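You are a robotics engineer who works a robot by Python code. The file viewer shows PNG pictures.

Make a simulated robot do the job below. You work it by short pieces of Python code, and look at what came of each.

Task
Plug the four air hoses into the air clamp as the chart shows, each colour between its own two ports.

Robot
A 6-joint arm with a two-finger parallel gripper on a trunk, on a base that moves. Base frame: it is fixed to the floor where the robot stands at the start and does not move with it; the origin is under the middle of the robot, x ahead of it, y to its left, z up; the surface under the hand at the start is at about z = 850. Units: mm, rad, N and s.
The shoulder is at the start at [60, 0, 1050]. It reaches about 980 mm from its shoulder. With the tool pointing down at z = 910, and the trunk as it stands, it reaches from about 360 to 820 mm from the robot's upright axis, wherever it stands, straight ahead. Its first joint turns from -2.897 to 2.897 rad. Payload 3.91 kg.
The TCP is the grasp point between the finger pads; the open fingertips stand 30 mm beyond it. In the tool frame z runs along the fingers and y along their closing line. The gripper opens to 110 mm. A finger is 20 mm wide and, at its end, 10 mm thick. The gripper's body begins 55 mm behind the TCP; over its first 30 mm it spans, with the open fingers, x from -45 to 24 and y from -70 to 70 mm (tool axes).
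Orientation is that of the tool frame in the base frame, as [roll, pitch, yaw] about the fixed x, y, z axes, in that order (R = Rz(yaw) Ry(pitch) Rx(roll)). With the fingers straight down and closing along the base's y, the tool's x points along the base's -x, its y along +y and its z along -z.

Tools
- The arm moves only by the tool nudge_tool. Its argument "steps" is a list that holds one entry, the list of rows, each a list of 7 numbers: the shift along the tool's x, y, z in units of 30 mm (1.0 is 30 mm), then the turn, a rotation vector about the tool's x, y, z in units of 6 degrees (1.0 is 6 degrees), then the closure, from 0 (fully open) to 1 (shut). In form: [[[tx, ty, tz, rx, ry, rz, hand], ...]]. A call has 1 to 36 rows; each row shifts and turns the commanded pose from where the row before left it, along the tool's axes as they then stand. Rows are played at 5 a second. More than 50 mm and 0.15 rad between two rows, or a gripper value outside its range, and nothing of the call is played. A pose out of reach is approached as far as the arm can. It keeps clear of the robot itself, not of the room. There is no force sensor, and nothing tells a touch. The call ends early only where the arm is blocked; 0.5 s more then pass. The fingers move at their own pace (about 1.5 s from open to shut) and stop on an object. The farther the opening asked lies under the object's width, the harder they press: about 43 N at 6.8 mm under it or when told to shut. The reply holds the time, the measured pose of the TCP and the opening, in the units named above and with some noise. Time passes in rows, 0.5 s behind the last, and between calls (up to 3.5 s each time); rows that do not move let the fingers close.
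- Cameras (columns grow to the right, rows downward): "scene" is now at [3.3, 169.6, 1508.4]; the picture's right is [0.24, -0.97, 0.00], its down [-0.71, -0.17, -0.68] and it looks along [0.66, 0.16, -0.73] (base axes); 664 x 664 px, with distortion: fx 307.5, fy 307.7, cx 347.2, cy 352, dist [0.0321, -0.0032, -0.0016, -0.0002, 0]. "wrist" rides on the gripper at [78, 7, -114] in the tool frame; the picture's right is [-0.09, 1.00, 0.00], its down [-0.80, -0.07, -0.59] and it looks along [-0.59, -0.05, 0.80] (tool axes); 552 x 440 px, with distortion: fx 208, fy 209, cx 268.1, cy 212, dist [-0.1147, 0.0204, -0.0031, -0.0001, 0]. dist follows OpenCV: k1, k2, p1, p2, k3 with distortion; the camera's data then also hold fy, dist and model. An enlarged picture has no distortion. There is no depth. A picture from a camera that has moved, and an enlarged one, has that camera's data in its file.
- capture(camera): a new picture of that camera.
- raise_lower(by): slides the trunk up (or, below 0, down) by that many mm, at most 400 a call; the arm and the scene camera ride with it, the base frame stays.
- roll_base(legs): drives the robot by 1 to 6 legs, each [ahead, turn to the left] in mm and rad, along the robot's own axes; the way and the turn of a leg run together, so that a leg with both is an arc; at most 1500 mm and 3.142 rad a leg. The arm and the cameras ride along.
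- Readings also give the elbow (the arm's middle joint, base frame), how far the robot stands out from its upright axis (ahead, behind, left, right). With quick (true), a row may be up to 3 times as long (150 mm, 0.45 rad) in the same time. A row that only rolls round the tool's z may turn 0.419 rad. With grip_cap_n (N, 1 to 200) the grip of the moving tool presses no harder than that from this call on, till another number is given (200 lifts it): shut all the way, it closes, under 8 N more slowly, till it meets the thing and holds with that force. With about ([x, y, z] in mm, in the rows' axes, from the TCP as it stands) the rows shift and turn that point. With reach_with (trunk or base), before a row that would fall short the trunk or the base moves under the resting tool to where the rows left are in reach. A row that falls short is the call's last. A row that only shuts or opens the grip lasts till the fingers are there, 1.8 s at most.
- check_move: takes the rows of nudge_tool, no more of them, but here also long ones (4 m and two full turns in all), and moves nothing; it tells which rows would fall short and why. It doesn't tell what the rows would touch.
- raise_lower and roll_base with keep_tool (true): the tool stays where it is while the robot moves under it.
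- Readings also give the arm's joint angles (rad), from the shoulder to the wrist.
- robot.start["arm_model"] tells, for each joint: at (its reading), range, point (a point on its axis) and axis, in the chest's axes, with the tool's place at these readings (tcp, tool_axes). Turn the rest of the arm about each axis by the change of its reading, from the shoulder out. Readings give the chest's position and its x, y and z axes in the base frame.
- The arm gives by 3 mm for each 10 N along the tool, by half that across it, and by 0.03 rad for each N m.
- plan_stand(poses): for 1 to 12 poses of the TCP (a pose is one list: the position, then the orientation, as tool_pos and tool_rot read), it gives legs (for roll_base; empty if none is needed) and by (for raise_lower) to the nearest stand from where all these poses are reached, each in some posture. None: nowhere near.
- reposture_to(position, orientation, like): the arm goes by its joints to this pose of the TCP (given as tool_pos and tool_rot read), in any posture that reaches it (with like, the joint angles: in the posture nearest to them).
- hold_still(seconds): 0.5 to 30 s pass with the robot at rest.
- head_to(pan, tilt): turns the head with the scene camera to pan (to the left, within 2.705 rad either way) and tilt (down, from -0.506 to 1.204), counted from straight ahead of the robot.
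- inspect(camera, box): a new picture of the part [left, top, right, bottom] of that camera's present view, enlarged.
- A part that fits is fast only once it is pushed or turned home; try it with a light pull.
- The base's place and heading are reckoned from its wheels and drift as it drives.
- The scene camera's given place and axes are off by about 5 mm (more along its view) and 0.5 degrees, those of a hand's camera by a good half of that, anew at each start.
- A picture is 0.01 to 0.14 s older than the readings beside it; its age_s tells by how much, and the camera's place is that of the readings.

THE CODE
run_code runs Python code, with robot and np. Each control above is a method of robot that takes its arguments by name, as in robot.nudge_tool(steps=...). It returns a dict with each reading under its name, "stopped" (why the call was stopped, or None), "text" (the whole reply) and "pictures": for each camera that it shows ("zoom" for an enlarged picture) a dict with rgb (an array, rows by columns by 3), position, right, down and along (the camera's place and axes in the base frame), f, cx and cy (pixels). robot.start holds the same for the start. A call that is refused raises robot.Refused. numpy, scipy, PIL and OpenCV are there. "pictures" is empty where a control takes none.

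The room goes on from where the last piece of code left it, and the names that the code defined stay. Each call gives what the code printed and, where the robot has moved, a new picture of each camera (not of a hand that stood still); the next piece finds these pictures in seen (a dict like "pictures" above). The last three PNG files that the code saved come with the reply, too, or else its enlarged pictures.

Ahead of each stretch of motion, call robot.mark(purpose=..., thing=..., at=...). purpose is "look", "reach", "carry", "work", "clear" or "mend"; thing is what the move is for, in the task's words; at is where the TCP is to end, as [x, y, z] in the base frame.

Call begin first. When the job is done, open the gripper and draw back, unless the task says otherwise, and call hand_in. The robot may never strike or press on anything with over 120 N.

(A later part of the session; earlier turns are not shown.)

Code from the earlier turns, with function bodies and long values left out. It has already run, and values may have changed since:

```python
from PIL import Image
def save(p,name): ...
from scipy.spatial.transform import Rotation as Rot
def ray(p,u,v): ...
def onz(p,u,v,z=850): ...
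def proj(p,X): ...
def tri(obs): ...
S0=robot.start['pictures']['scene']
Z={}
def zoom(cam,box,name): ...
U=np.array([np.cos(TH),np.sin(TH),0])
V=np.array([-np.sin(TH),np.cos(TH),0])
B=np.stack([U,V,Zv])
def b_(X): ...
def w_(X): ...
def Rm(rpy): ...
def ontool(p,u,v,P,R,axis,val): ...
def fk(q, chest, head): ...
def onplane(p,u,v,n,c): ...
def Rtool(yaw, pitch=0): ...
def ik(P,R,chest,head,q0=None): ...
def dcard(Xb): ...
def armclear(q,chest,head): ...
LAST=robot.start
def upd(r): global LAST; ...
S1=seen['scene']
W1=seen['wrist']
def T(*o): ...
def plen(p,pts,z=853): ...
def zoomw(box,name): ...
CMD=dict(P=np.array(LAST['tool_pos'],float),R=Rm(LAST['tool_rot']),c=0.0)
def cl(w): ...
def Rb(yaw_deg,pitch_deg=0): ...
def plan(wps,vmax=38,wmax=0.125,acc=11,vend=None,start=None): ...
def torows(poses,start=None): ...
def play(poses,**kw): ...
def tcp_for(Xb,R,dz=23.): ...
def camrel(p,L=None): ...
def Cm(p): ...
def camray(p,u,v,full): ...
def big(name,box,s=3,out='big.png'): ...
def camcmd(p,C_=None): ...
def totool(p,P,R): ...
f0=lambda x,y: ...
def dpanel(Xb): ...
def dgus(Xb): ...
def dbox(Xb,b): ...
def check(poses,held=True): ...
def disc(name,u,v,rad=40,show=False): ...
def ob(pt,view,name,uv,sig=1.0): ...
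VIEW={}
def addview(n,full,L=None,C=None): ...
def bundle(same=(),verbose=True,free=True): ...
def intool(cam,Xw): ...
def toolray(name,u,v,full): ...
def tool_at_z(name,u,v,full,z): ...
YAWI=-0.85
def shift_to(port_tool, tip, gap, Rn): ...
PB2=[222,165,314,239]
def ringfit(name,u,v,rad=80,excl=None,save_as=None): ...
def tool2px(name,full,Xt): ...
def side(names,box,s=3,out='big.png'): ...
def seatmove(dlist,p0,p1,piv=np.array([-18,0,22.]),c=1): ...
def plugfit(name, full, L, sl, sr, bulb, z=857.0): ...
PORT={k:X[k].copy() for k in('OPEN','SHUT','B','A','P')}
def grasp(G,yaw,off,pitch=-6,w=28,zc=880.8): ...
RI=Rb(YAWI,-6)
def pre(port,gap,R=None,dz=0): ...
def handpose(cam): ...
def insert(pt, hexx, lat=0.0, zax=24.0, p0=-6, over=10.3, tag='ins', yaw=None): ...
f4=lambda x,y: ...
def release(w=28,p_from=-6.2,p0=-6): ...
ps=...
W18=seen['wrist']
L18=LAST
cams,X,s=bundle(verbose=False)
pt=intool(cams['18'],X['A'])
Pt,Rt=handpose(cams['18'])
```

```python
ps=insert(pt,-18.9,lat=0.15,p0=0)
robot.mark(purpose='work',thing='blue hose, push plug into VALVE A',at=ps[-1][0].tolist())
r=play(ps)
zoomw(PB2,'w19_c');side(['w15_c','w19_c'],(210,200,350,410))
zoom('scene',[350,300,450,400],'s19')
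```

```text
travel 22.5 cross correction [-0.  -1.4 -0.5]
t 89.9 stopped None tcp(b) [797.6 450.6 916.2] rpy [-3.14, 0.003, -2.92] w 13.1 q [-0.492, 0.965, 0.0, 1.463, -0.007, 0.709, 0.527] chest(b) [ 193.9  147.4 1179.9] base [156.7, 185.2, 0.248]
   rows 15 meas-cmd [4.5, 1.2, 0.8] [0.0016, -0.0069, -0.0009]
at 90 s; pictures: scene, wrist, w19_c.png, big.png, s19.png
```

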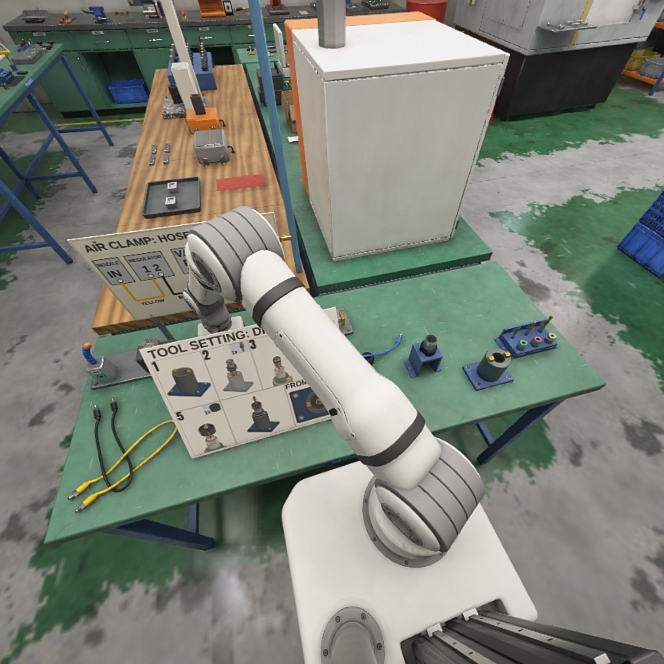

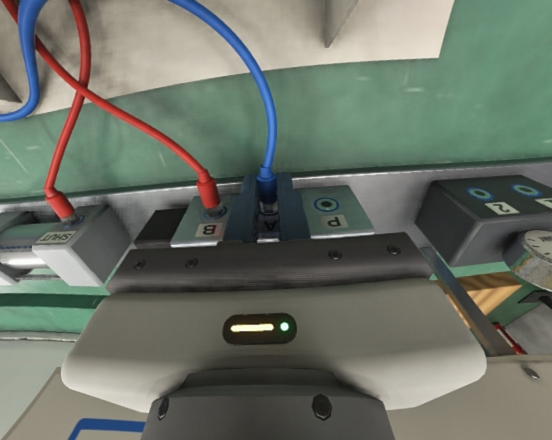

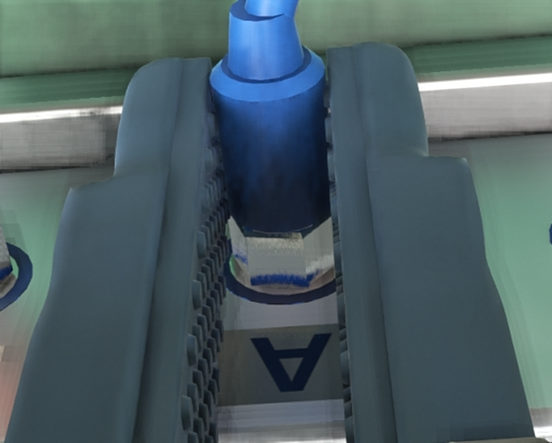

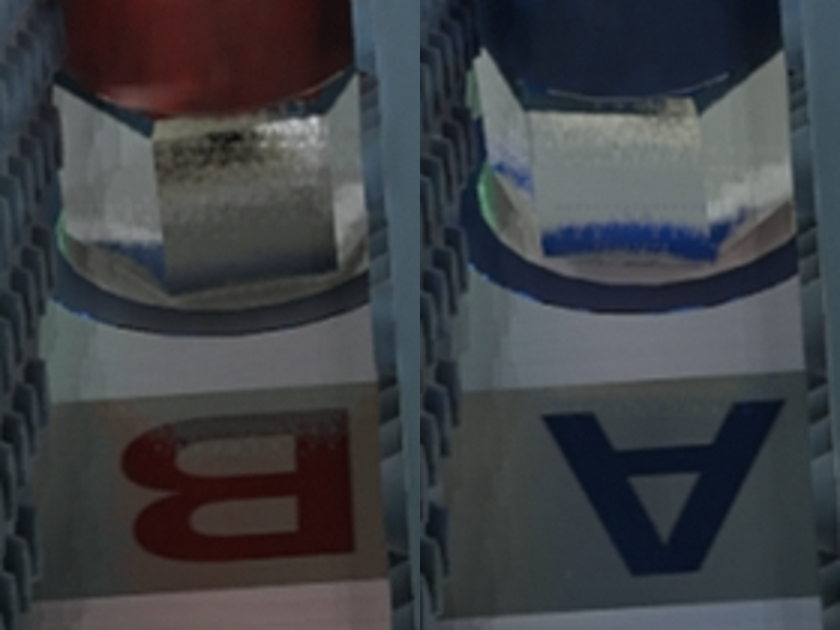

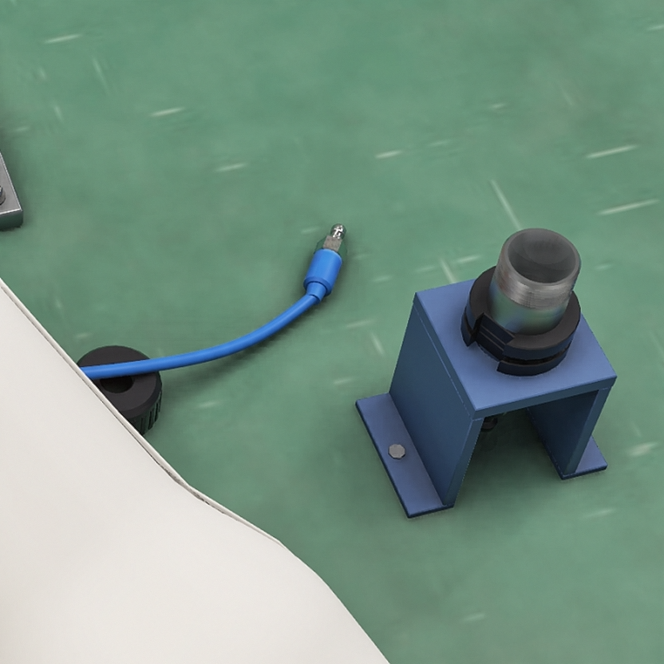

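```python
p=Z['s19'];corr=np.array([622.5,-40.3,857.5])-b_(onz(p,397,451,857.5));print('scene offset',corr)
tip=b_(onz(p,338,227,857))+corr;rear=b_(onz(p,319,285,857))+corr;d=tip-rear;yaw=np.degrees(np.arctan2(d[1],d[0]));print(tip,rear,np.linalg.norm(d),yaw)
G=rear+d/np.linalg.norm(d)*11;Rg=Rb(yaw,-6)
ps,st=release(p_from=-0.2,p0=0)
b0=b_(st['P'])
ps2=plan([(w_((b0[0],b0[1],950)),Rb(YAWI,-3),cl(28)),(w_((803,415,1000)),Rb(YAWI,-6),cl(28)),(w_((803,190,1010)),Rb(-8,-6),cl(28)),(w_((775,20,980)),Rb(yaw*0.8,-6),cl(28)),(tcp_for(G+[0,0,55],Rg,24),Rg,cl(28))],start=st,vmax=42)
o=check(ps2,held=False)
```

```text
scene offset [13.8  0.5  0. ]
[749.8 -63.4 857. ] [719.5 -41.6 857. ] 37.39247505963463 -35.81751195174784
n 18 ik 0.0 | card: forearm axis 101 cam 29 body 84 | fixture: body 24 fingers/plug 8 wrist axis-chart 76 | joint margin 0.77 q end [0.41, 0.79, 0.0, 1.8, 0.04, 0.65, 0.19]
at 90 s; pictures: none, as the robot has not moved
```

```python
robot.mark(purpose='clear',thing='blue hose, first plug',at=w_((803,415,1000)).tolist())
r=play(ps)
robot.mark(purpose='reach',thing='blue hose, second plug',at=tcp_for(G,Rg,24).tolist())
r=play(ps2)
zoomw([222,135,314,209],'w20')
```

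```text
t 90.8 stopped None tcp(b) [797.  450.7 917.7] rpy [-3.14, 0.003, -2.92] w 28.1 q [-0.49, 0.965, 0.0, 1.459, -0.007, 0.714, 0.525] chest(b) [ 192.2  147.1 1180.7] base [156.5, 185.2, 0.248]
   rows 2 meas-cmd [1.5, 1.3, 2.3] [0.0016, -0.003, -0.0009]
t 94.8 stopped None tcp(b) [731.6 -48.2 937. ] rpy [-3.138, -0.104, 2.751] w 28.1 q [0.415, 0.791, 0.0, 1.791, 0.033, 0.661, 0.201] chest(b) [ 192.2  147.  1180.6] base [156.5, 185.2, 0.248]
   rows 18 meas-cmd [1.2, 1.2, 1.1] [0.0035, -0.0007, 0.001]
at 95 s; pictures: scene, wrist, w20.png
```

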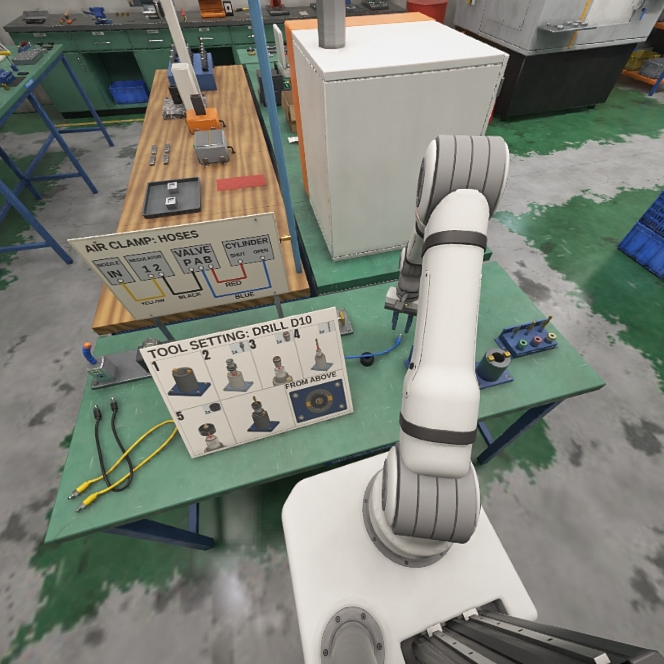

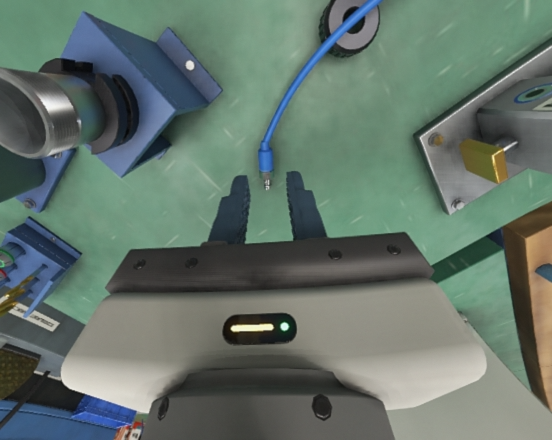

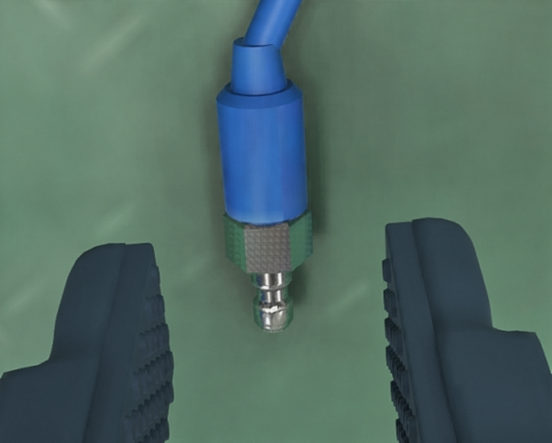

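```python
W20=seen['wrist'];L20=LAST
G,yaw,off=plugfit('w20',W20,LAST,(217,99),(303,94),(273,313))
print('nut',b_(onz(W20,353,19,874)))
zoom('scene',[340,320,420,400],'s20')
```

```text
sleeve width 13.95 (14.2) length 38.03 (38.8) grasp [724.6 -46.5 857. ] yaw -37.7 hand is off its command by [1.5 0.4 0.5]
nut [683.5  71.2 874. ]
at 95 s; pictures: s20.png
```

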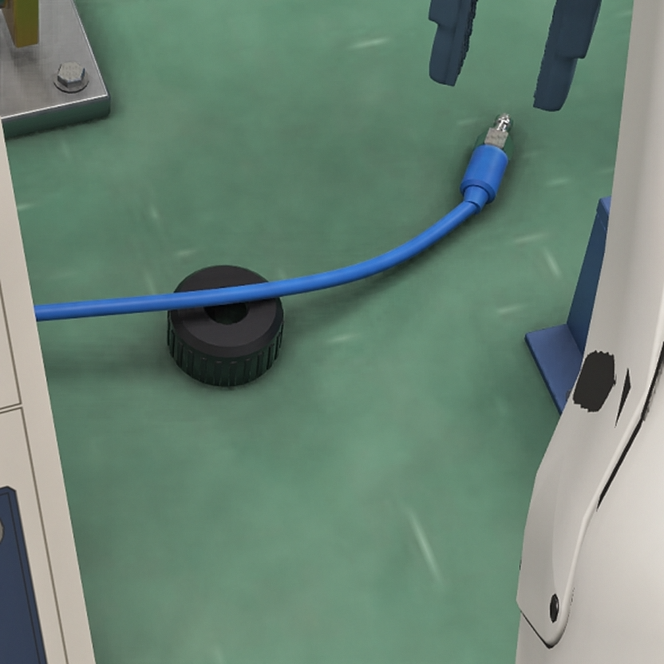

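```python
r=grasp(G,yaw,off,pitch=-6)
zoomw(PB2,'b2_grip')
PORT.update({k:X[k].copy() for k in('OPEN','P','R2','R1')})
TIP=np.array([-33,0.0,20.6]);Pe=pre(PORT['OPEN'],8,RI)
if 11.5<r['width']<15:
    b0=b_(CMD['P'])
    ps=plan([(w_((b0[0]+4,b0[1],935)),CMD['R'],1),(w_((762,25,975)),Rb(-22,-6),1),(w_((770,105,955)),Rb(-6,-6),1),(w_((768,148,925)),RI,1),(Pe,RI,1)],vmax=28,acc=7)
    o=check(ps);print(b_(Pe))
    robot.mark(purpose='carry',thing='blue hose, second plug to CYLINDER OPEN',at=Pe.tolist())
    if o[:,2].min()>14 and o[:,5].min()>4:
        r=play(ps);zoomw(PB2,'w21_c')
```

```text
n 6 ik 0.0 | card: forearm axis 217 cam 145 body 184 | fixture: body 20 fingers/plug 46 wrist axis-chart 342 | joint margin 0.77 q end [0.42, 0.9, 0.0, 1.79, 0.05, 0.56, 0.21]
t 97.0 stopped None tcp(b) [727.4 -48.3 881.5] rpy [-3.138, -0.102, 2.722] w 12.6 q [0.417, 0.897, 0.0, 1.787, 0.044, 0.557, 0.216] chest(b) [ 192.1  147.  1180.6] base [156.5, 185.2, 0.248]
   rows 8 meas-cmd [2.0, 0.0, 1.2] [0.004, -0.0027, -0.0035]
n 15 ik 0.0 | card: forearm axis 94 cam 19 body 74 | fixture: body 22 fingers/plug 11 wrist axis-chart 141 | joint margin 0.76 q end [-0.0, 0.83, 0.0, 1.79, 0.01, 0.63, 0.03]
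[769.6 156.  916.1]
t 100.3 stopped None tcp(b) [770.9 155.2 917.6] rpy [-3.14, -0.101, -2.928] w 12.4 q [0.002, 0.829, 0.0, 1.785, 0.003, 0.627, 0.031] chest(b) [ 192.2  146.9 1180.7] base [156.5, 185.2, 0.248]
   rows 15 meas-cmd [1.3, -0.8, 1.5] [0.0009, -0.0037, 0.007]
at 100 s; pictures: scene, wrist, b2_grip.png, w21_c.png
```

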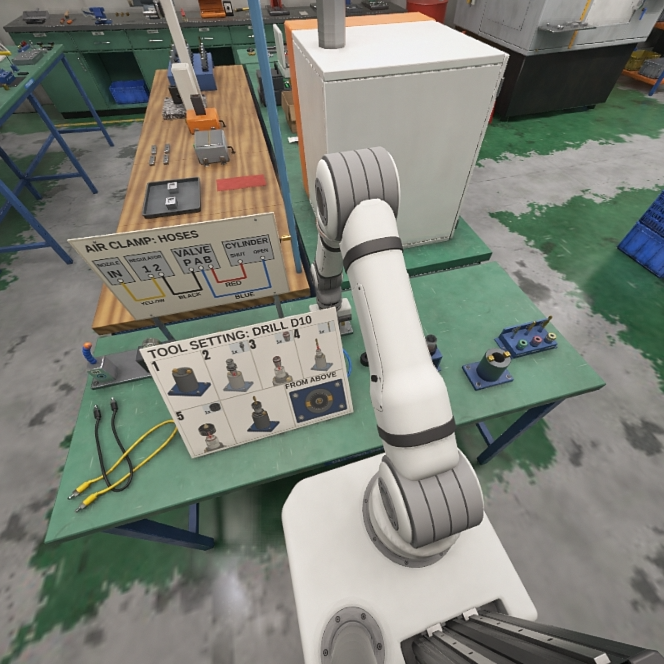

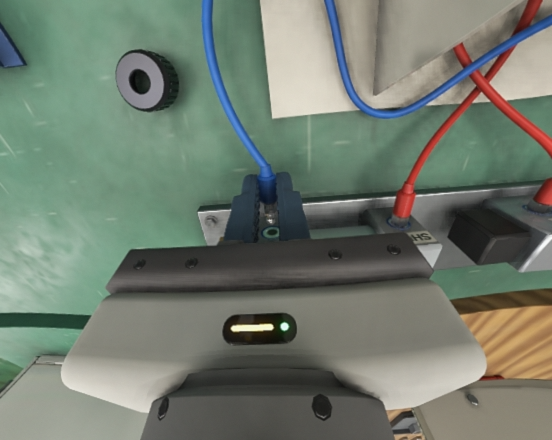

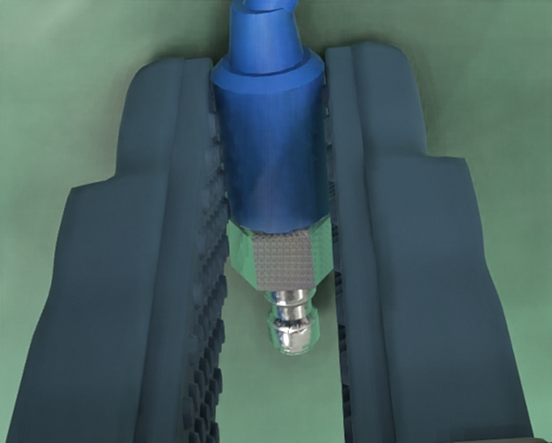

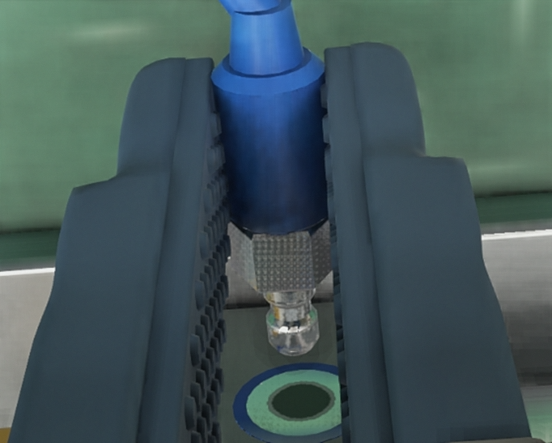

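```python
W21=seen['wrist'];L21=LAST
zoomw([160,180,252,254],'w21_bolt');zoomw([110,40,300,140],'w21_foot');zoomw([360,170,552,290],'w21_right')
```

```text
at 100 s; pictures: w21_bolt.png, w21_foot.png, w21_right.png
```

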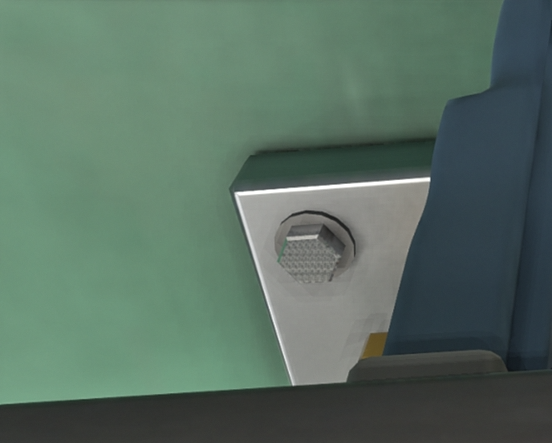

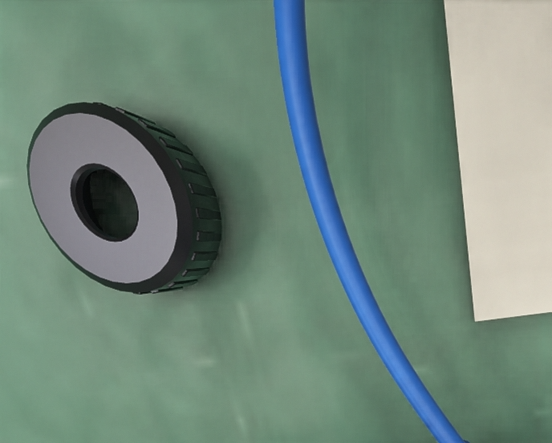

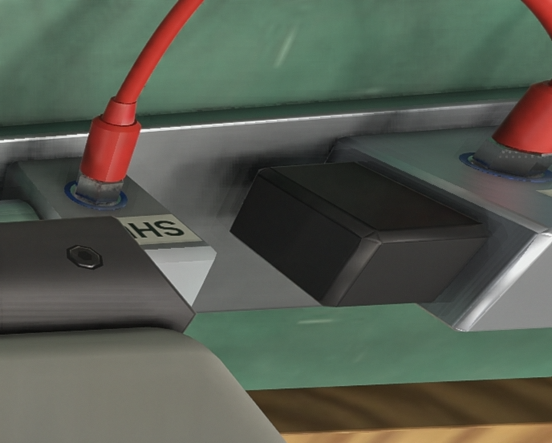

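```python
addview('21',W21,L21)
ob('OPEN','21','w21_c',disc('w21_c',300,401,show=True),0.5)
for pt_,nm,uv,sg in [('bolt','w21_bolt',(309,261),1.5),('pc','w21_bolt',(231,192),1.5),('foot','w21_foot',(475,321),1.0),('nut','w21_foot',(104,202),2.5),('SHUT','w21_right',(96,194),1.5)]: ob(pt_,'21',nm,uv,sg)
cams,X,s=bundle(verbose=False);print(2*s.cost,{k:b_(X[k]).round(1).tolist() for k in('OPEN','nut','foot')})
pt=intool(cams['21'],X['OPEN']);print('OPEN in tool',pt.round(2),'axis z there',24.1+0.105*pt[0])
Pt,Rt=handpose(cams['21']);print(B@(Pt-CMD['P']),Rot.from_matrix(CMD['R'].T@Rt).as_rotvec().round(4).tolist())
print('bulb',tool_at_z('w21_c',292.5,331,W21,21).round(2),'sleeve',[tool_at_z('w21_c',*q,W21,25).round(2).tolist() for q in[(213,76),(325,68)]],'hex',[tool_at_z('w21_c',*q,W21,z).round(2).tolist() for q,z in[((252,237),16.3),((311,233),16.3),((257,291),15.4),((315,288),15.4)]])
```

```text
w21_c [[300.8, 400.8, 56.4, 32.5], [300.8, 400.8, 57.1, 33.1], [300.8, 400.8, 57.8, 33.8]]
33.05253992213843 {'OPEN': [809.5, 155.1, 893.1], 'nut': [684.1, 72.1, 873.4], 'foot': [724.6, 163.9, 853.3]}
OPEN in tool [-41.2   0.4  19.3] axis z there 19.773525788095803
[ 0.9 -0.4  0.4] [0.0001, -0.0036, 0.0072]
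bulb [-29.6   0.1  21. ] sleeve [[8.57, -6.75, 25.0], [8.46, 7.18, 25.0]] hex [[-10.04, -3.58, 16.3], [-10.08, 3.95, 16.3], [-17.99, -3.69, 15.4], [-18.15, 3.89, 15.4]]
at 100 s; pictures: none, as the robot has not moved
```

```python
ps=insert(pt,-18.1,lat=0.1,zax=24.1,p0=-6)
robot.mark(purpose='work',thing='blue hose, push plug into CYLINDER OPEN',at=ps[-1][0].tolist())
r=play(ps)
zoomw(PB2,'w22_c');side(['w12_c','w22_c'],(210,200,350,410))
zoom('scene',[55,370,205,520],'s22_left')
```

```text
travel 23.7 cross correction [0.  0.3 0.4]
t 103.6 stopped None tcp(b) [794.8 155.9 916.4] rpy [-3.136, -0.103, -2.923] w 12.4 q [0.0, 0.864, 0.0, 1.7, -0.007, 0.679, 0.038] chest(b) [ 193.3  146.3 1181.3] base [156.6, 185.2, 0.248]
   rows 15 meas-cmd [4.0, -0.0, -0.2] [0.0054, -0.0056, 0.0021]
at 104 s; pictures: scene, wrist, w22_c.png, big.png, s22_left.png
```

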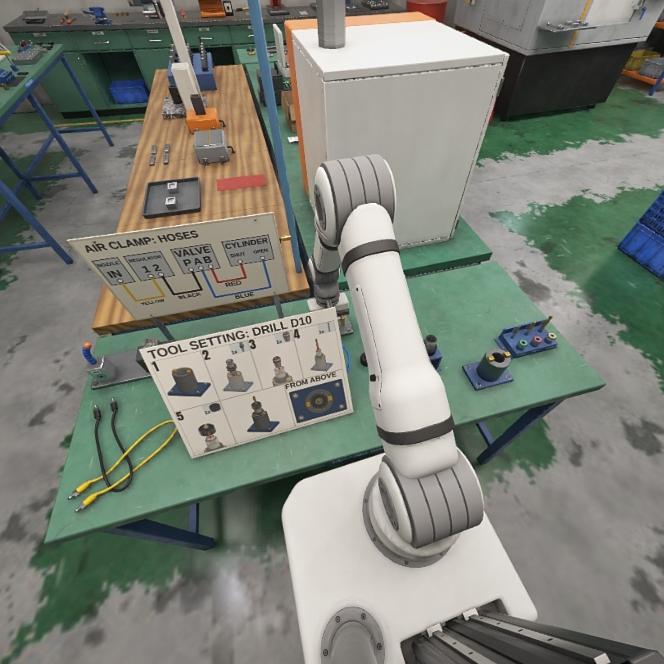

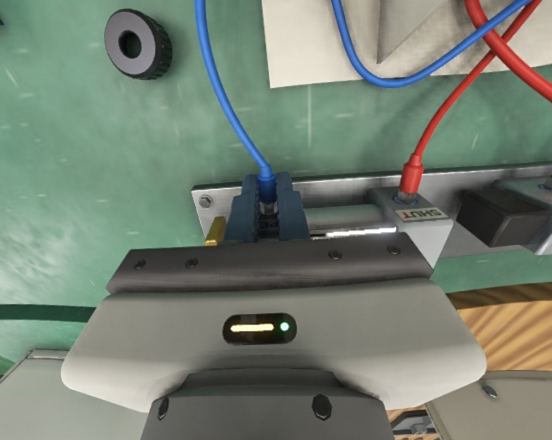

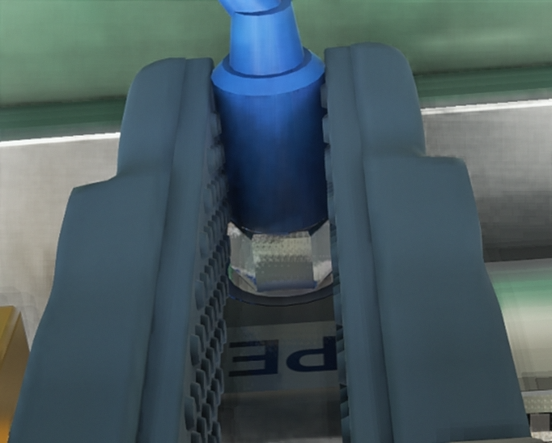

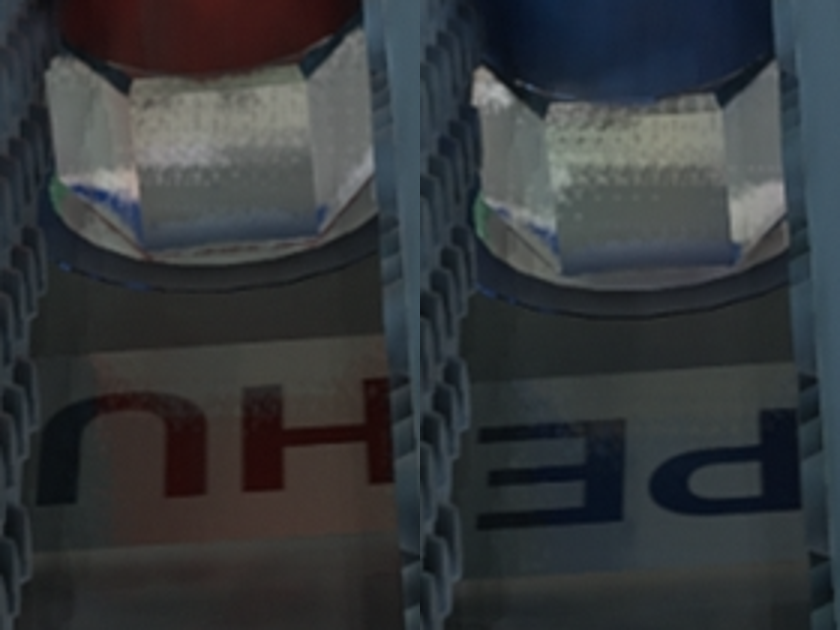

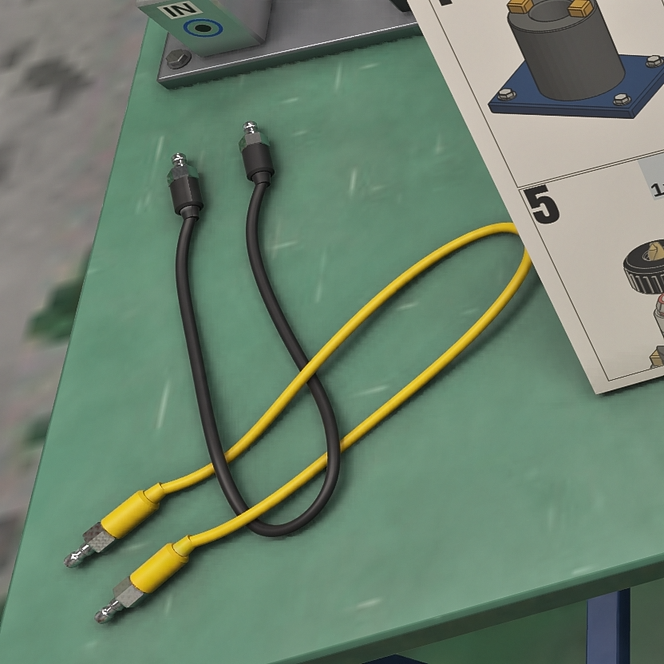

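```python
zoom('scene',[90,440,150,500],'s22_cross')
zoom('wrist',[440,0,552,90],'tmp')
im=Image.fromarray(Z['s0_left']['rgb'].astype(np.uint8)).crop((150,450,370,650)).resize((880,800),Image.BICUBIC);im.save('tmp.png')
im=Image.fromarray(W1['rgb'].astype(np.uint8)).crop((440,10,552,150)).resize((784,980),Image.BICUBIC);im.save('a.png')
```

```text
at 104 s; pictures: s22_cross.png, tmp.png, a.png
```

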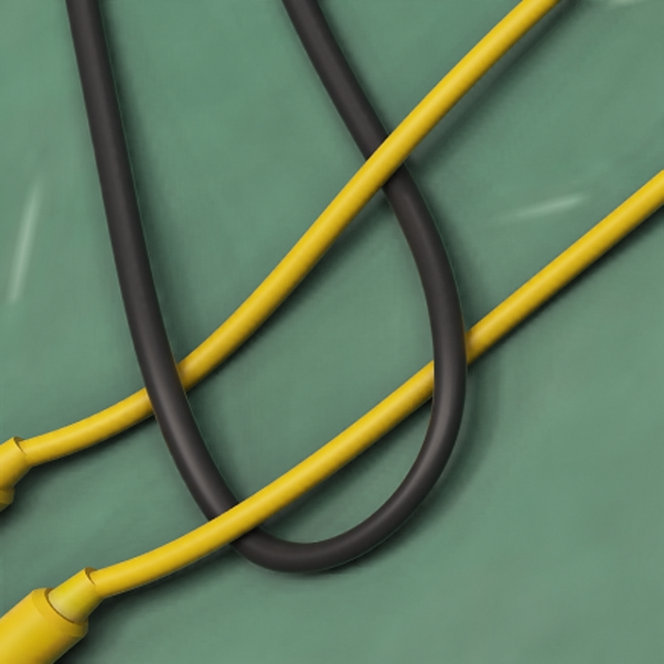

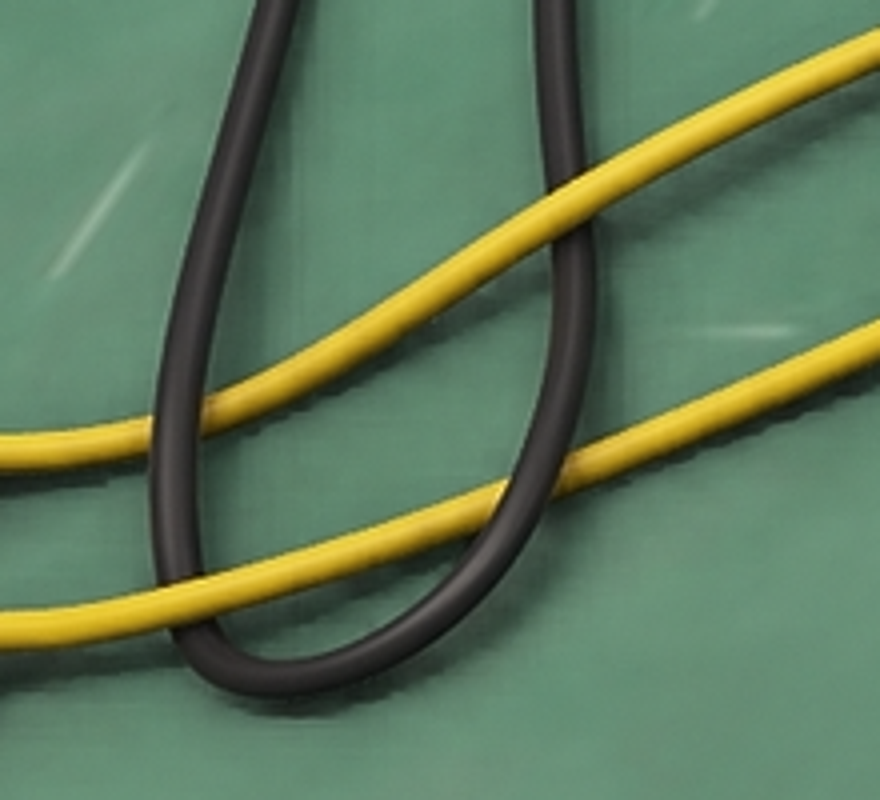

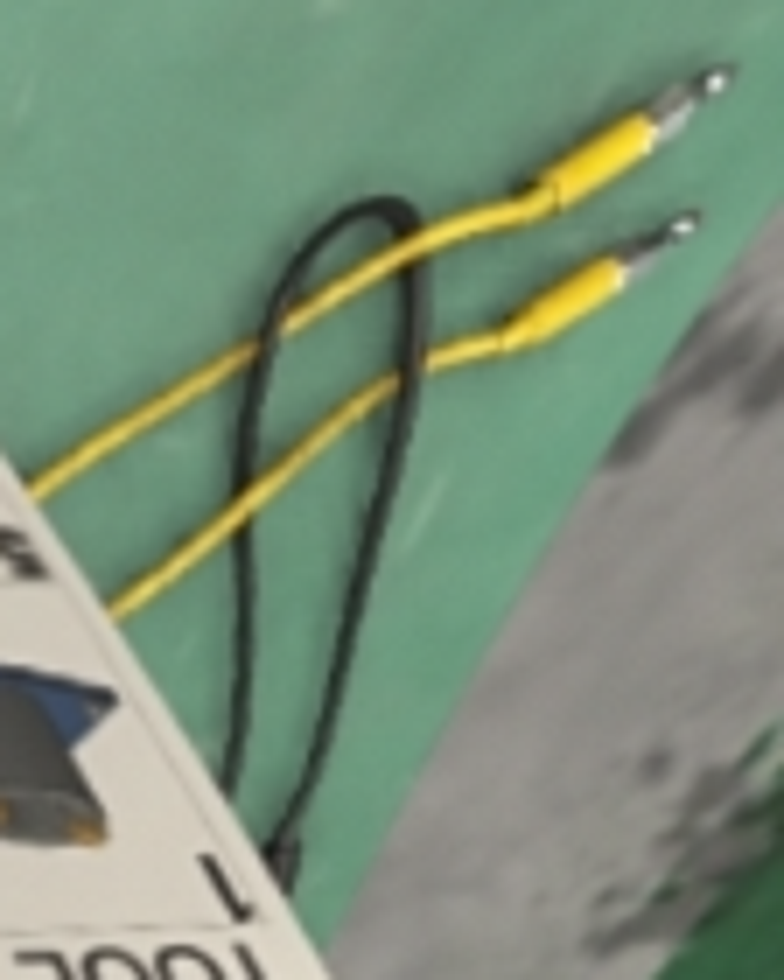

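```python
print('leg foot',b_(onz(S0,200,515,0)),b_(onz(S1,210,546,0)),'right leg',b_(onz(S0,503,517,0)))
p=Z['s22_left'];c2=np.array([13,3,0.])
print('left edge',[b_(onz(p,*q,850))+c2 for q in[(148,30),(0,660)]])
for n,a,b in[('k1',(180,155),(188,207)),('k2',(250,123),(261,175)),('y1',(67,564),(148,498)),('y2',(98,620),(178,552))]:
    t=b_(onz(p,*a,857))+c2;rr=b_(onz(p,*b,857))+c2;d=t-rr;print(n,t,rr,np.degrees(np.arctan2(d[1],d[0])).round(0))
print('black',plen(p,[(190,215),(181,270),(193,350),(210,430),(228,490),(250,523),(275,531),(305,518),(328,485),(332,440),(316,385),(285,335),(260,280),(253,225),(263,183)],856)[0])
print('yellow',plen(p,[(162,490),(210,472),(260,430),(320,360),(380,300),(440,254),(500,229),(525,232),(530,255),(500,305),(440,365),(370,425),(300,485),(240,523),(190,543)],856)[0])
for st in [(192,430,1180),(192,480,1180)]:
    ch=w_(st);print(st)
    for n,P,R in [('k2',(725,785,881),Rb(10,0)),('R2',(795,630,917),Rb(0,0)),('P',(795,495,917),Rb(0,-6)),('IN',(800,808,917),Rb(0,0)),('y',(520,800,881),Rb(130,0)),('y',(560,720,881),Rb(130,0))]:
        q,e=ik(w_(P),R,ch,0.248);print('  ',n,np.round(q,2).tolist(),round(e,1),armclear(q,ch,0.248))
```

```text
leg foot [452.3 820.6   0. ] [457.5 829.7   0. ] right leg [ 451.8 -523.4    0. ]
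left edge [array([856.8, 864.2, 850. ]), array([475.6, 868.6, 850. ])]
k1 [748.  823.8 857. ] [709.5 813.5 857. ] 15.0
k2 [759.6 785.7 857. ] [719.7 774.4 857. ] 16.0
y1 [512.4 840.7 857. ] [535.9 806.5 857. ] 125.0
y2 [479.3 820.1 857. ] [502.7 786.8 857. ] 125.0
black 464.4043134359782
yellow 443.69845803753157
(192, 430, 1180)
   k2 [-0.63, 0.98, 0.0, 1.57, -0.0, 0.59, 0.47] 0.0 (170, 168)
   R2 [-0.34, 0.89, 0.0, 1.64, -0.0, 0.61, 0.35] 0.0 (99, 41)
   P [-0.1, 0.88, 0.0, 1.68, 0.02, 0.69, 0.1] 0.0 (112, 34)
   IN [-0.59, 1.06, 0.0, 1.26, -0.0, 0.83, 0.6] 0.0 (191, 212)
   y [-0.93, 0.81, 0.0, 2.05, -0.0, 0.29, -1.33] 0.0 (246, 118)
   y [-0.74, 0.78, 0.0, 2.15, -0.0, 0.21, -1.51] 0.0 (161, 33)
(192, 480, 1180)
   k2 [-0.56, 0.94, 0.0, 1.68, -0.0, 0.52, 0.4] 0.0 (177, 168)
   R2 [-0.26, 0.87, 0.0, 1.7, -0.0, 0.58, 0.27] 0.0 (101, 41)
   P [-0.01, 0.87, 0.0, 1.69, 0.0, 0.69, 0.02] 0.0 (112, 34)
   IN [-0.53, 1.0, 0.0, 1.39, -0.0, 0.76, 0.54] 0.0 (203, 212)
   y [-0.86, 0.77, 0.0, 2.17, -0.0, 0.2, -1.4] 0.0 (246, 118)
   y [-0.65, 0.75, 0.0, 2.25, -0.0, 0.14, -1.61] 0.0 (161, 33)
at 104 s; pictures: none, as the robot has not moved
```

```python
ps,st=release()
b0=b_(st['P'])
ps2=plan([(w_((b0[0]+1,b0[1],950)),st['R'],cl(28)),(w_((803,160,1020)),st['R'],cl(28)),(w_((795,200,1150)),Rb(0,-3),cl(28)),(w_((730,300,1215)),Rb(8,0),cl(28)),(w_((660,400,1220)),Rb(15,0),cl(28))],start=st,vmax=42)
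o=check(ps2,held=False)
robot.mark(purpose='clear',thing='blue hose, second plug',at=w_((660,400,1220)).tolist())
r=play(ps+ps2)
zoomw([290,40,552,250],'w23')
```

```text
n 16 ik 0.0 | card: forearm axis 115 cam 26 body 74 | fixture: body 46 fingers/plug 7 wrist axis-chart 110 | joint margin 0.76 q end [-0.54, 0.24, 0.0, 1.8, -0.0, 1.1, 0.29]
t 108.0 stopped None tcp(b) [ 659.3  401.6 1220.1] rpy [-3.139, 0.006, -2.647] w 28.4 q [-0.539, 0.239, 0.0, 1.799, -0.005, 1.096, 0.3] chest(b) [ 192.1  146.4 1179. ] base [156.5, 185.2, 0.248]
   rows 18 meas-cmd [-0.7, 1.6, 0.1] [0.0026, -0.006, 0.0027]
at 108 s; pictures: scene, wrist, w23.png
```

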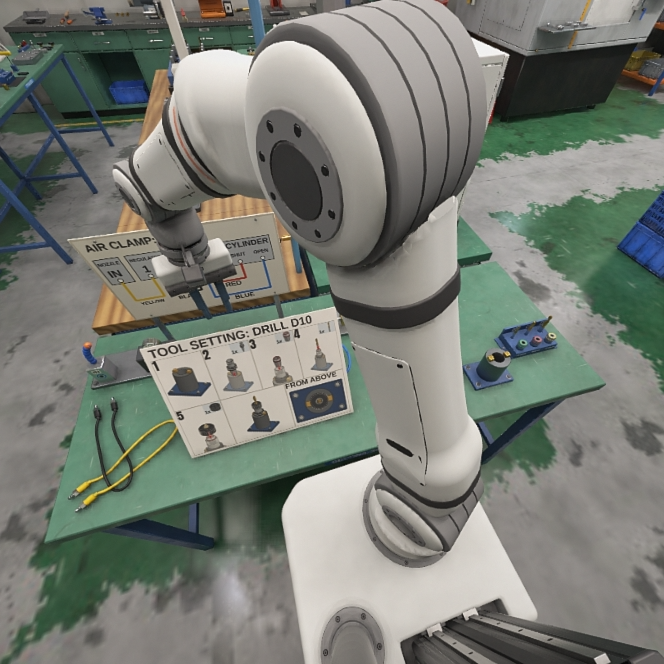

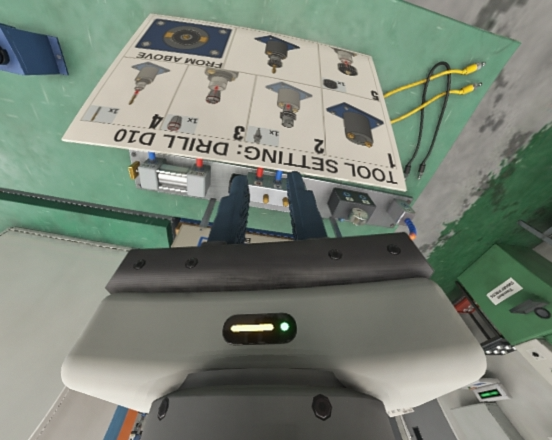

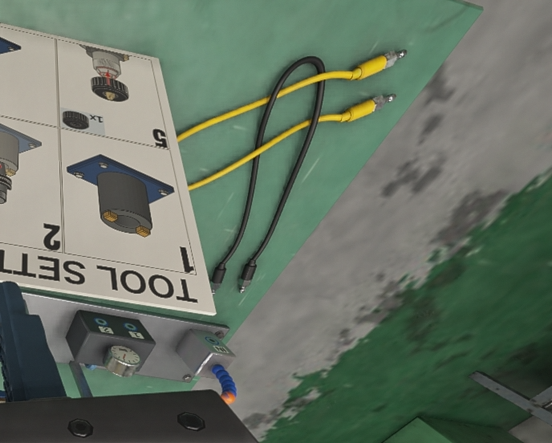

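```python
W23=seen['wrist'];L23=LAST;S23=seen['scene']
robot.mark(purpose='reach',thing='black hose',at=w_((660,685,1220)).tolist())
r=upd(robot.roll_base(legs=[[-100,0],[0,1.558],[185,0],[157,-1.571]]))
print(r['text'])
```

```text
t 118.8 stopped None tcp(b) [ 668.9  703.8 1220.3] rpy [-3.141, 0.008, -2.654] w 28.4 q [-0.538, 0.239, 0.0, 1.799, -0.005, 1.096, 0.298] chest(b) [ 199.3  452.6 1180.4] base [89.8, 489.1, 0.247]
time_s: 118.8
tool_pos: [486.2, 840.4, 1220.3]
tool_rot: [-3.141, 0.008, -2.654]
width: 28.4
joint angles: [-0.538, 0.239, 0.0, 1.799, -0.005, 1.096, 0.298]
elbow: [240.1, 594.5, 1556.5]
trunk travel left (down, up): [-605.0, 5.0]
robot x, y, heading: [89.8, 489.1, 0.247]
stands out: [527.0, 260.0, 306.0, 263.0]
chest position: [88.2, 486.6, 1180.4]
chest axes: [[0.9696, 0.2447, -0.0006], [-0.2447, 0.9696, -0.0003], [0.0005, 0.0004, 1.0]]
head pan, tilt: [-0.3, 0.949]
at 119 s; pictures: scene, wrist
```

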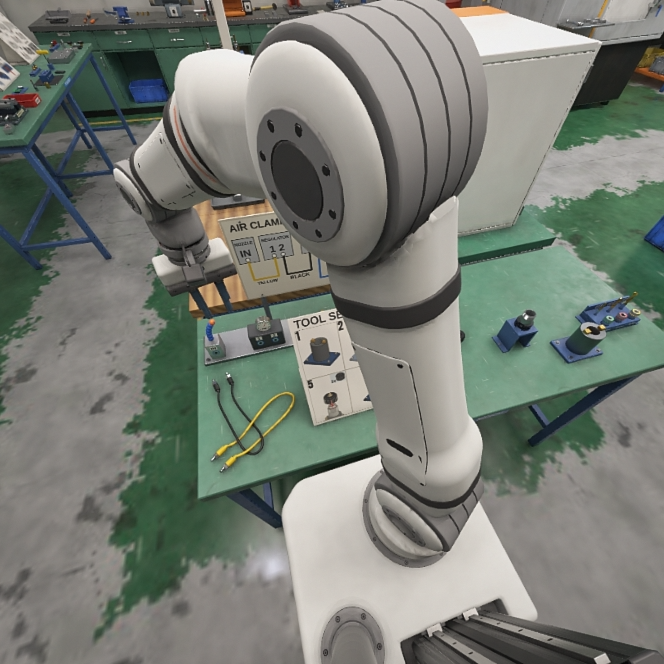

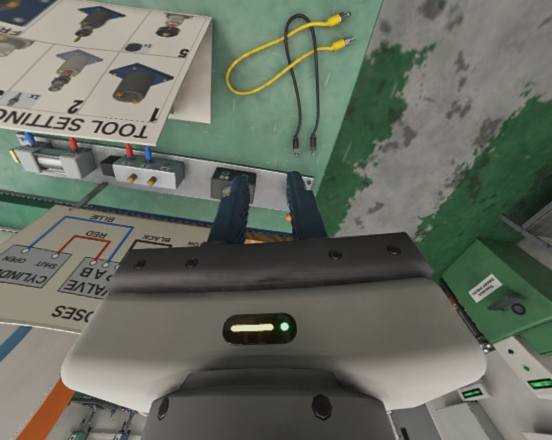

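```python
W24=seen['wrist'];L24=LAST;S24=seen['scene']
CMD.update(P=np.array(LAST['tool_pos'])-w_((0.3,0.8,0.8)),R=Rot.from_matrix([Rm(LAST['tool_rot']),Rot.from_euler('z',-0.003).as_matrix()@CMD['R']]).mean().as_matrix())
zoomw([100,100,260,210],'w24_a');zoomw([270,120,362,200],'w24_b');zoom('scene',[190,300,300,410],'s24')
```

```text
at 119 s; pictures: w24_a.png, w24_b.png, s24.png
```

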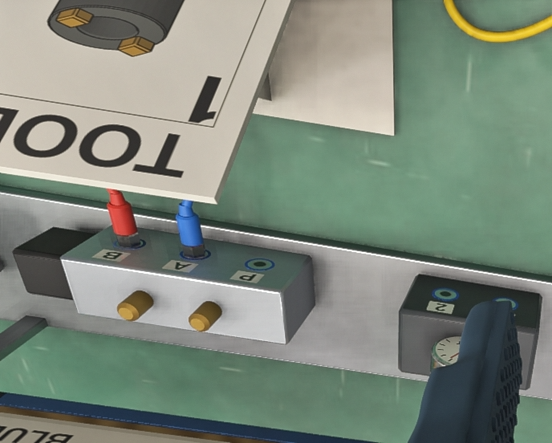

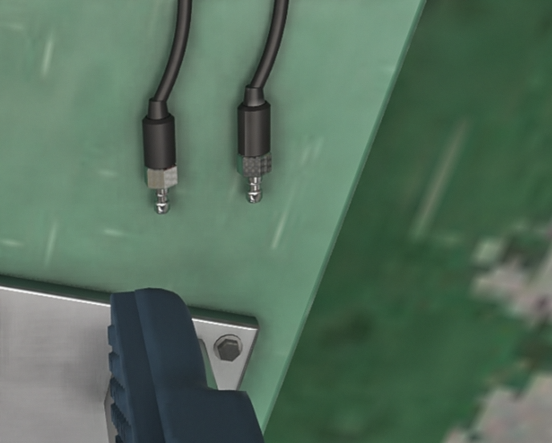

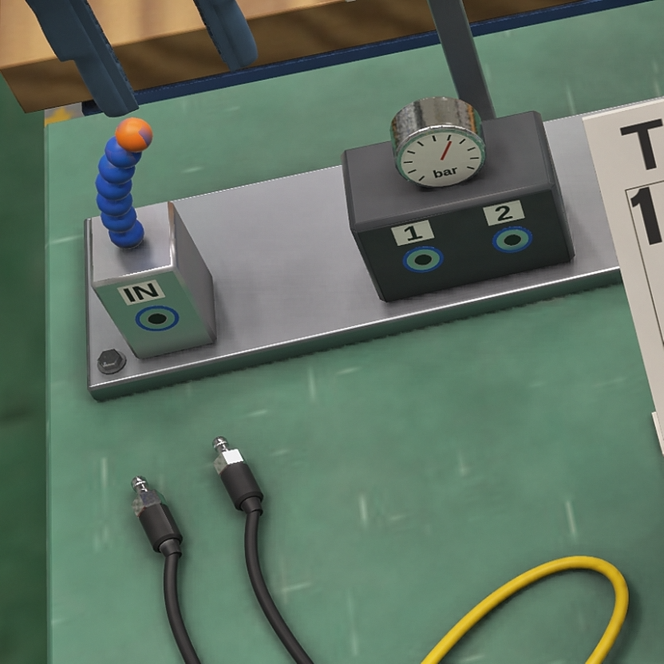

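```python
wa=Z['w24_a']
KN={k:X[k].copy() for k in X}
addview('24',W24,L24);V24=VIEW['24']
obs=[('P',disc('w24_a',259,264,rad=14)),('R2',disc('w24_a',445,295,rad=14)),('sil1',(127,311)),('sil2',(199,323))]
for k,uv in obs:
    d=V24['R']@camray(wa,*uv,W24);h=V24['P']+d*(KN[k][2]-V24['P'][2])/d[2];print(k,b_(h).round(1),'old',b_(KN[k]).round(1),'drift',(b_(h)-b_(KN[k])).round(1))
print('foot L',b_(onz(wa,394,135,853)),'old (722.4,585.1)','cardTL',b_(onz(wa,217,203,1115.5)),'plate corner L',b_(onz(Z['w24_b'],256,327,862)),'bolt L',b_(onz(Z['w24_b'],229,350,868)))
zoom('scene',[240,305,290,355],'s24_reg')
save(Z['w23'],'a.png')
zoomw([200,150,270,206],'w24_reg')
```

```text
P [819.2 493.3 892.8] old [815.4 495.1 892.8] drift [ 3.8 -1.8  0. ]
R2 [820.6 628.2 893. ] old [817.3 629.8 893. ] drift [ 3.3 -1.6  0. ]
sil1 [839.  427.4 949.7] old [836.5 425.1 949.7] drift [2.4 2.3 0. ]
sil2 [839.7 473.8 950.9] old [835.6 468.5 950.9] drift [4.1 5.3 0. ]
foot L [723.7 580.6 853. ] old (722.4,585.1) cardTL [ 683.2  581.6 1115.5] plate corner L [814.  844.4 862. ] bolt L [825.  833.4 868. ]
at 119 s; pictures: s24_reg.png, a.png, w24_reg.png
```

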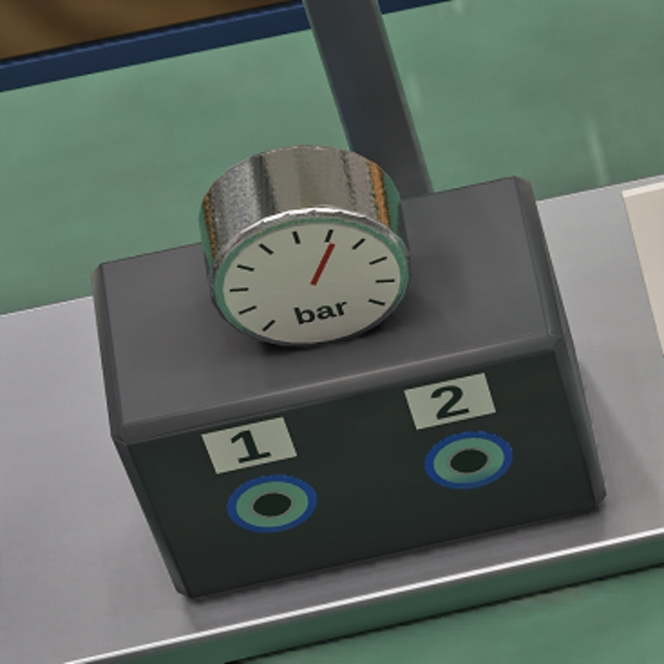

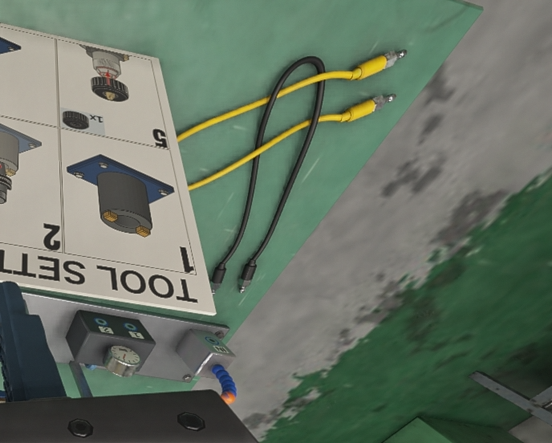

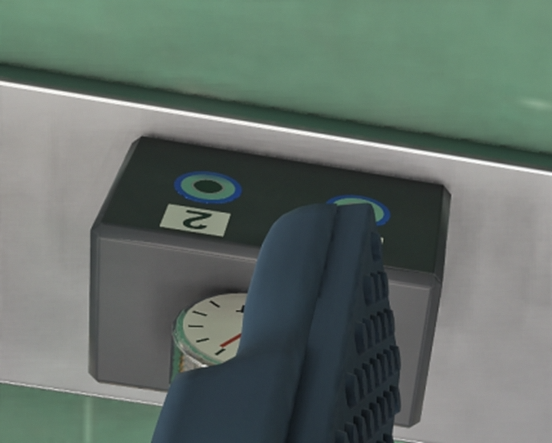

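```python
DR=w_((3.5,-1.7,0))
def shifted(p,d): q=dict(p);q['position']=np.array(p['position'])+d;return q
def tie(p,pairs):
    # turn a camera a little so that it sees the known points where they show
    A=np.array([ray(p,*uv)[1] for uv,_ in pairs]);Bv=np.array([(Xw-p['position'])/np.linalg.norm(Xw-p['position']) for _,Xw in pairs])
    a,b=A.mean(0),Bv.mean(0);Rr=Rot.from_rotvec(np.cross(a,b)/np.linalg.norm(a)/np.linalg.norm(b)).as_matrix();q=dict(p)
    for k in('right','down','along'):q[k]=Rr@p[k]
    return q
R2w=KN['R2']+DR;R1w=R2w+w_((0.7,45,0))
sg=tie(Z['s24_reg'],[((469,460),R2w),((272,504),R1w)])
print(proj(sg,[R2w,R1w]))
w18=tie(shifted(Z['w18_reg'],DR),[((192.8,110),R2w),((357.8,99.7),R1w)])
hub,e=tri([(sg,314,283),(w18,468,297)]);hub=b_(hub);print('hub',hub,e)
print('rim',[b_(onplane(sg,*q,U,hub[0]+0.5)).round(1) for q in[(211,293),(411,265),(308,208),(318,347)]])
print('top back',b_(onz(sg,305,146,hub[2]+21.5)))
print('block top corners',T((sg,120,437),(w18,552,178)),T((sg,560,342),(w18,183,200)),[b_(onplane(sg,*q,U,821)).round(1) for q in[(120,440),(560,345)]])
s2=tie(Z['s24'],[((512,240),R2w),((423,259),R1w)])
print('IN',b_(onz(s2,157,318,893)),'nozzle top',b_(onplane(s2,134,134,V,800)),b_(onplane(s2,134,134,V,790)),'block',[b_(onplane(s2,*q,U,824)).round(1) for q in[(94,277),(176,267)]])
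p=Z['w24_b']
for n,a,b in[('k2',(162,208),(158,122)),('k1',(254,197),(254,110))]:
    t=b_(onz(p,*a,857));rr=b_(onz(p,*b,857));d=t-rr;print(n,t,rr,np.linalg.norm(d).round(1),np.degrees(np.arctan2(d[1],d[0])).round(1))
print('edge',b_(onz(p,422,5,850)),b_(onz(p,270,430,850)))
```

```text
[[469.1 460.8]
 [272.  502.9]]
hub [833.8 649.6 948.3] [0.2, 0.2]
rim [array([834.3, 671.4, 951.3]), array([834.3, 628.6, 946.5]), array([834.3, 645.9, 970.7]), array([834.3, 653.4, 926.9])]
top back [853.7 644.2 969.8]
block top corners (array([829.8, 700.2, 918.1]), [0.8, 0.8]) (array([822.2, 601.2, 924.9]), [0.2, 0.2]) [array([821. , 699. , 925.8]), array([821. , 601.4, 924.9])]
IN [822.2 803.  893. ] nozzle top [918.8 800.  923.7] [885.7 790.  955.9] block [array([824. , 819.5, 930.1]), array([824. , 783.4, 924.4])]
k2 [766.1 787.1 857. ] [729.3 776.1 857. ] 38.4 16.6
k1 [754.4 826.2 857. ] [717.7 815.1 857. ] 38.4 16.9
edge [667.7 872.  850. ] [875.9 873.  850. ]
at 119 s; pictures: none, as the robot has not moved
```

```python
wv=tie(shifted(Z['w1_valve'],DR),[((245.6,199.1),R2w),((292.3,196.9),R1w)])
w23=shifted(Z['w23'],DR)
print('IN',T((wv,429,190),(s2,157,318)))
print('nozzle tip',T((wv,486,265),(s2,134,134)),T((wv,486,265),(s2,134,134),(W24,289,217)))
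print('nozzle base',T((wv,450,231),(s2,127,235)))
s0=Z['z5'];print(b_(onz(W24,289,217,975)),b_(onz(W24,289,217,990)))
zoomw([270,180,330,240],'w24_noz');zoom('scene',[195,312,240,367],'s24_noz');save(Z['w1_valve'],'a.png')
```

```text
IN (array([823.1, 803.3, 892.8]), [0.5, 0.5])
nozzle tip (array([845.7, 777.9, 994.8]), [0.1, 0.1]) (array([844.9, 776.7, 995.7]), [0.2, 0.9, 1.0])
nozzle base (array([847.4, 804.1, 930.4]), [1.3, 1.3])
[860.5 780.9 975. ] [849.2 777.1 990. ]
at 119 s; pictures: w24_noz.png, s24_noz.png, a.png
```

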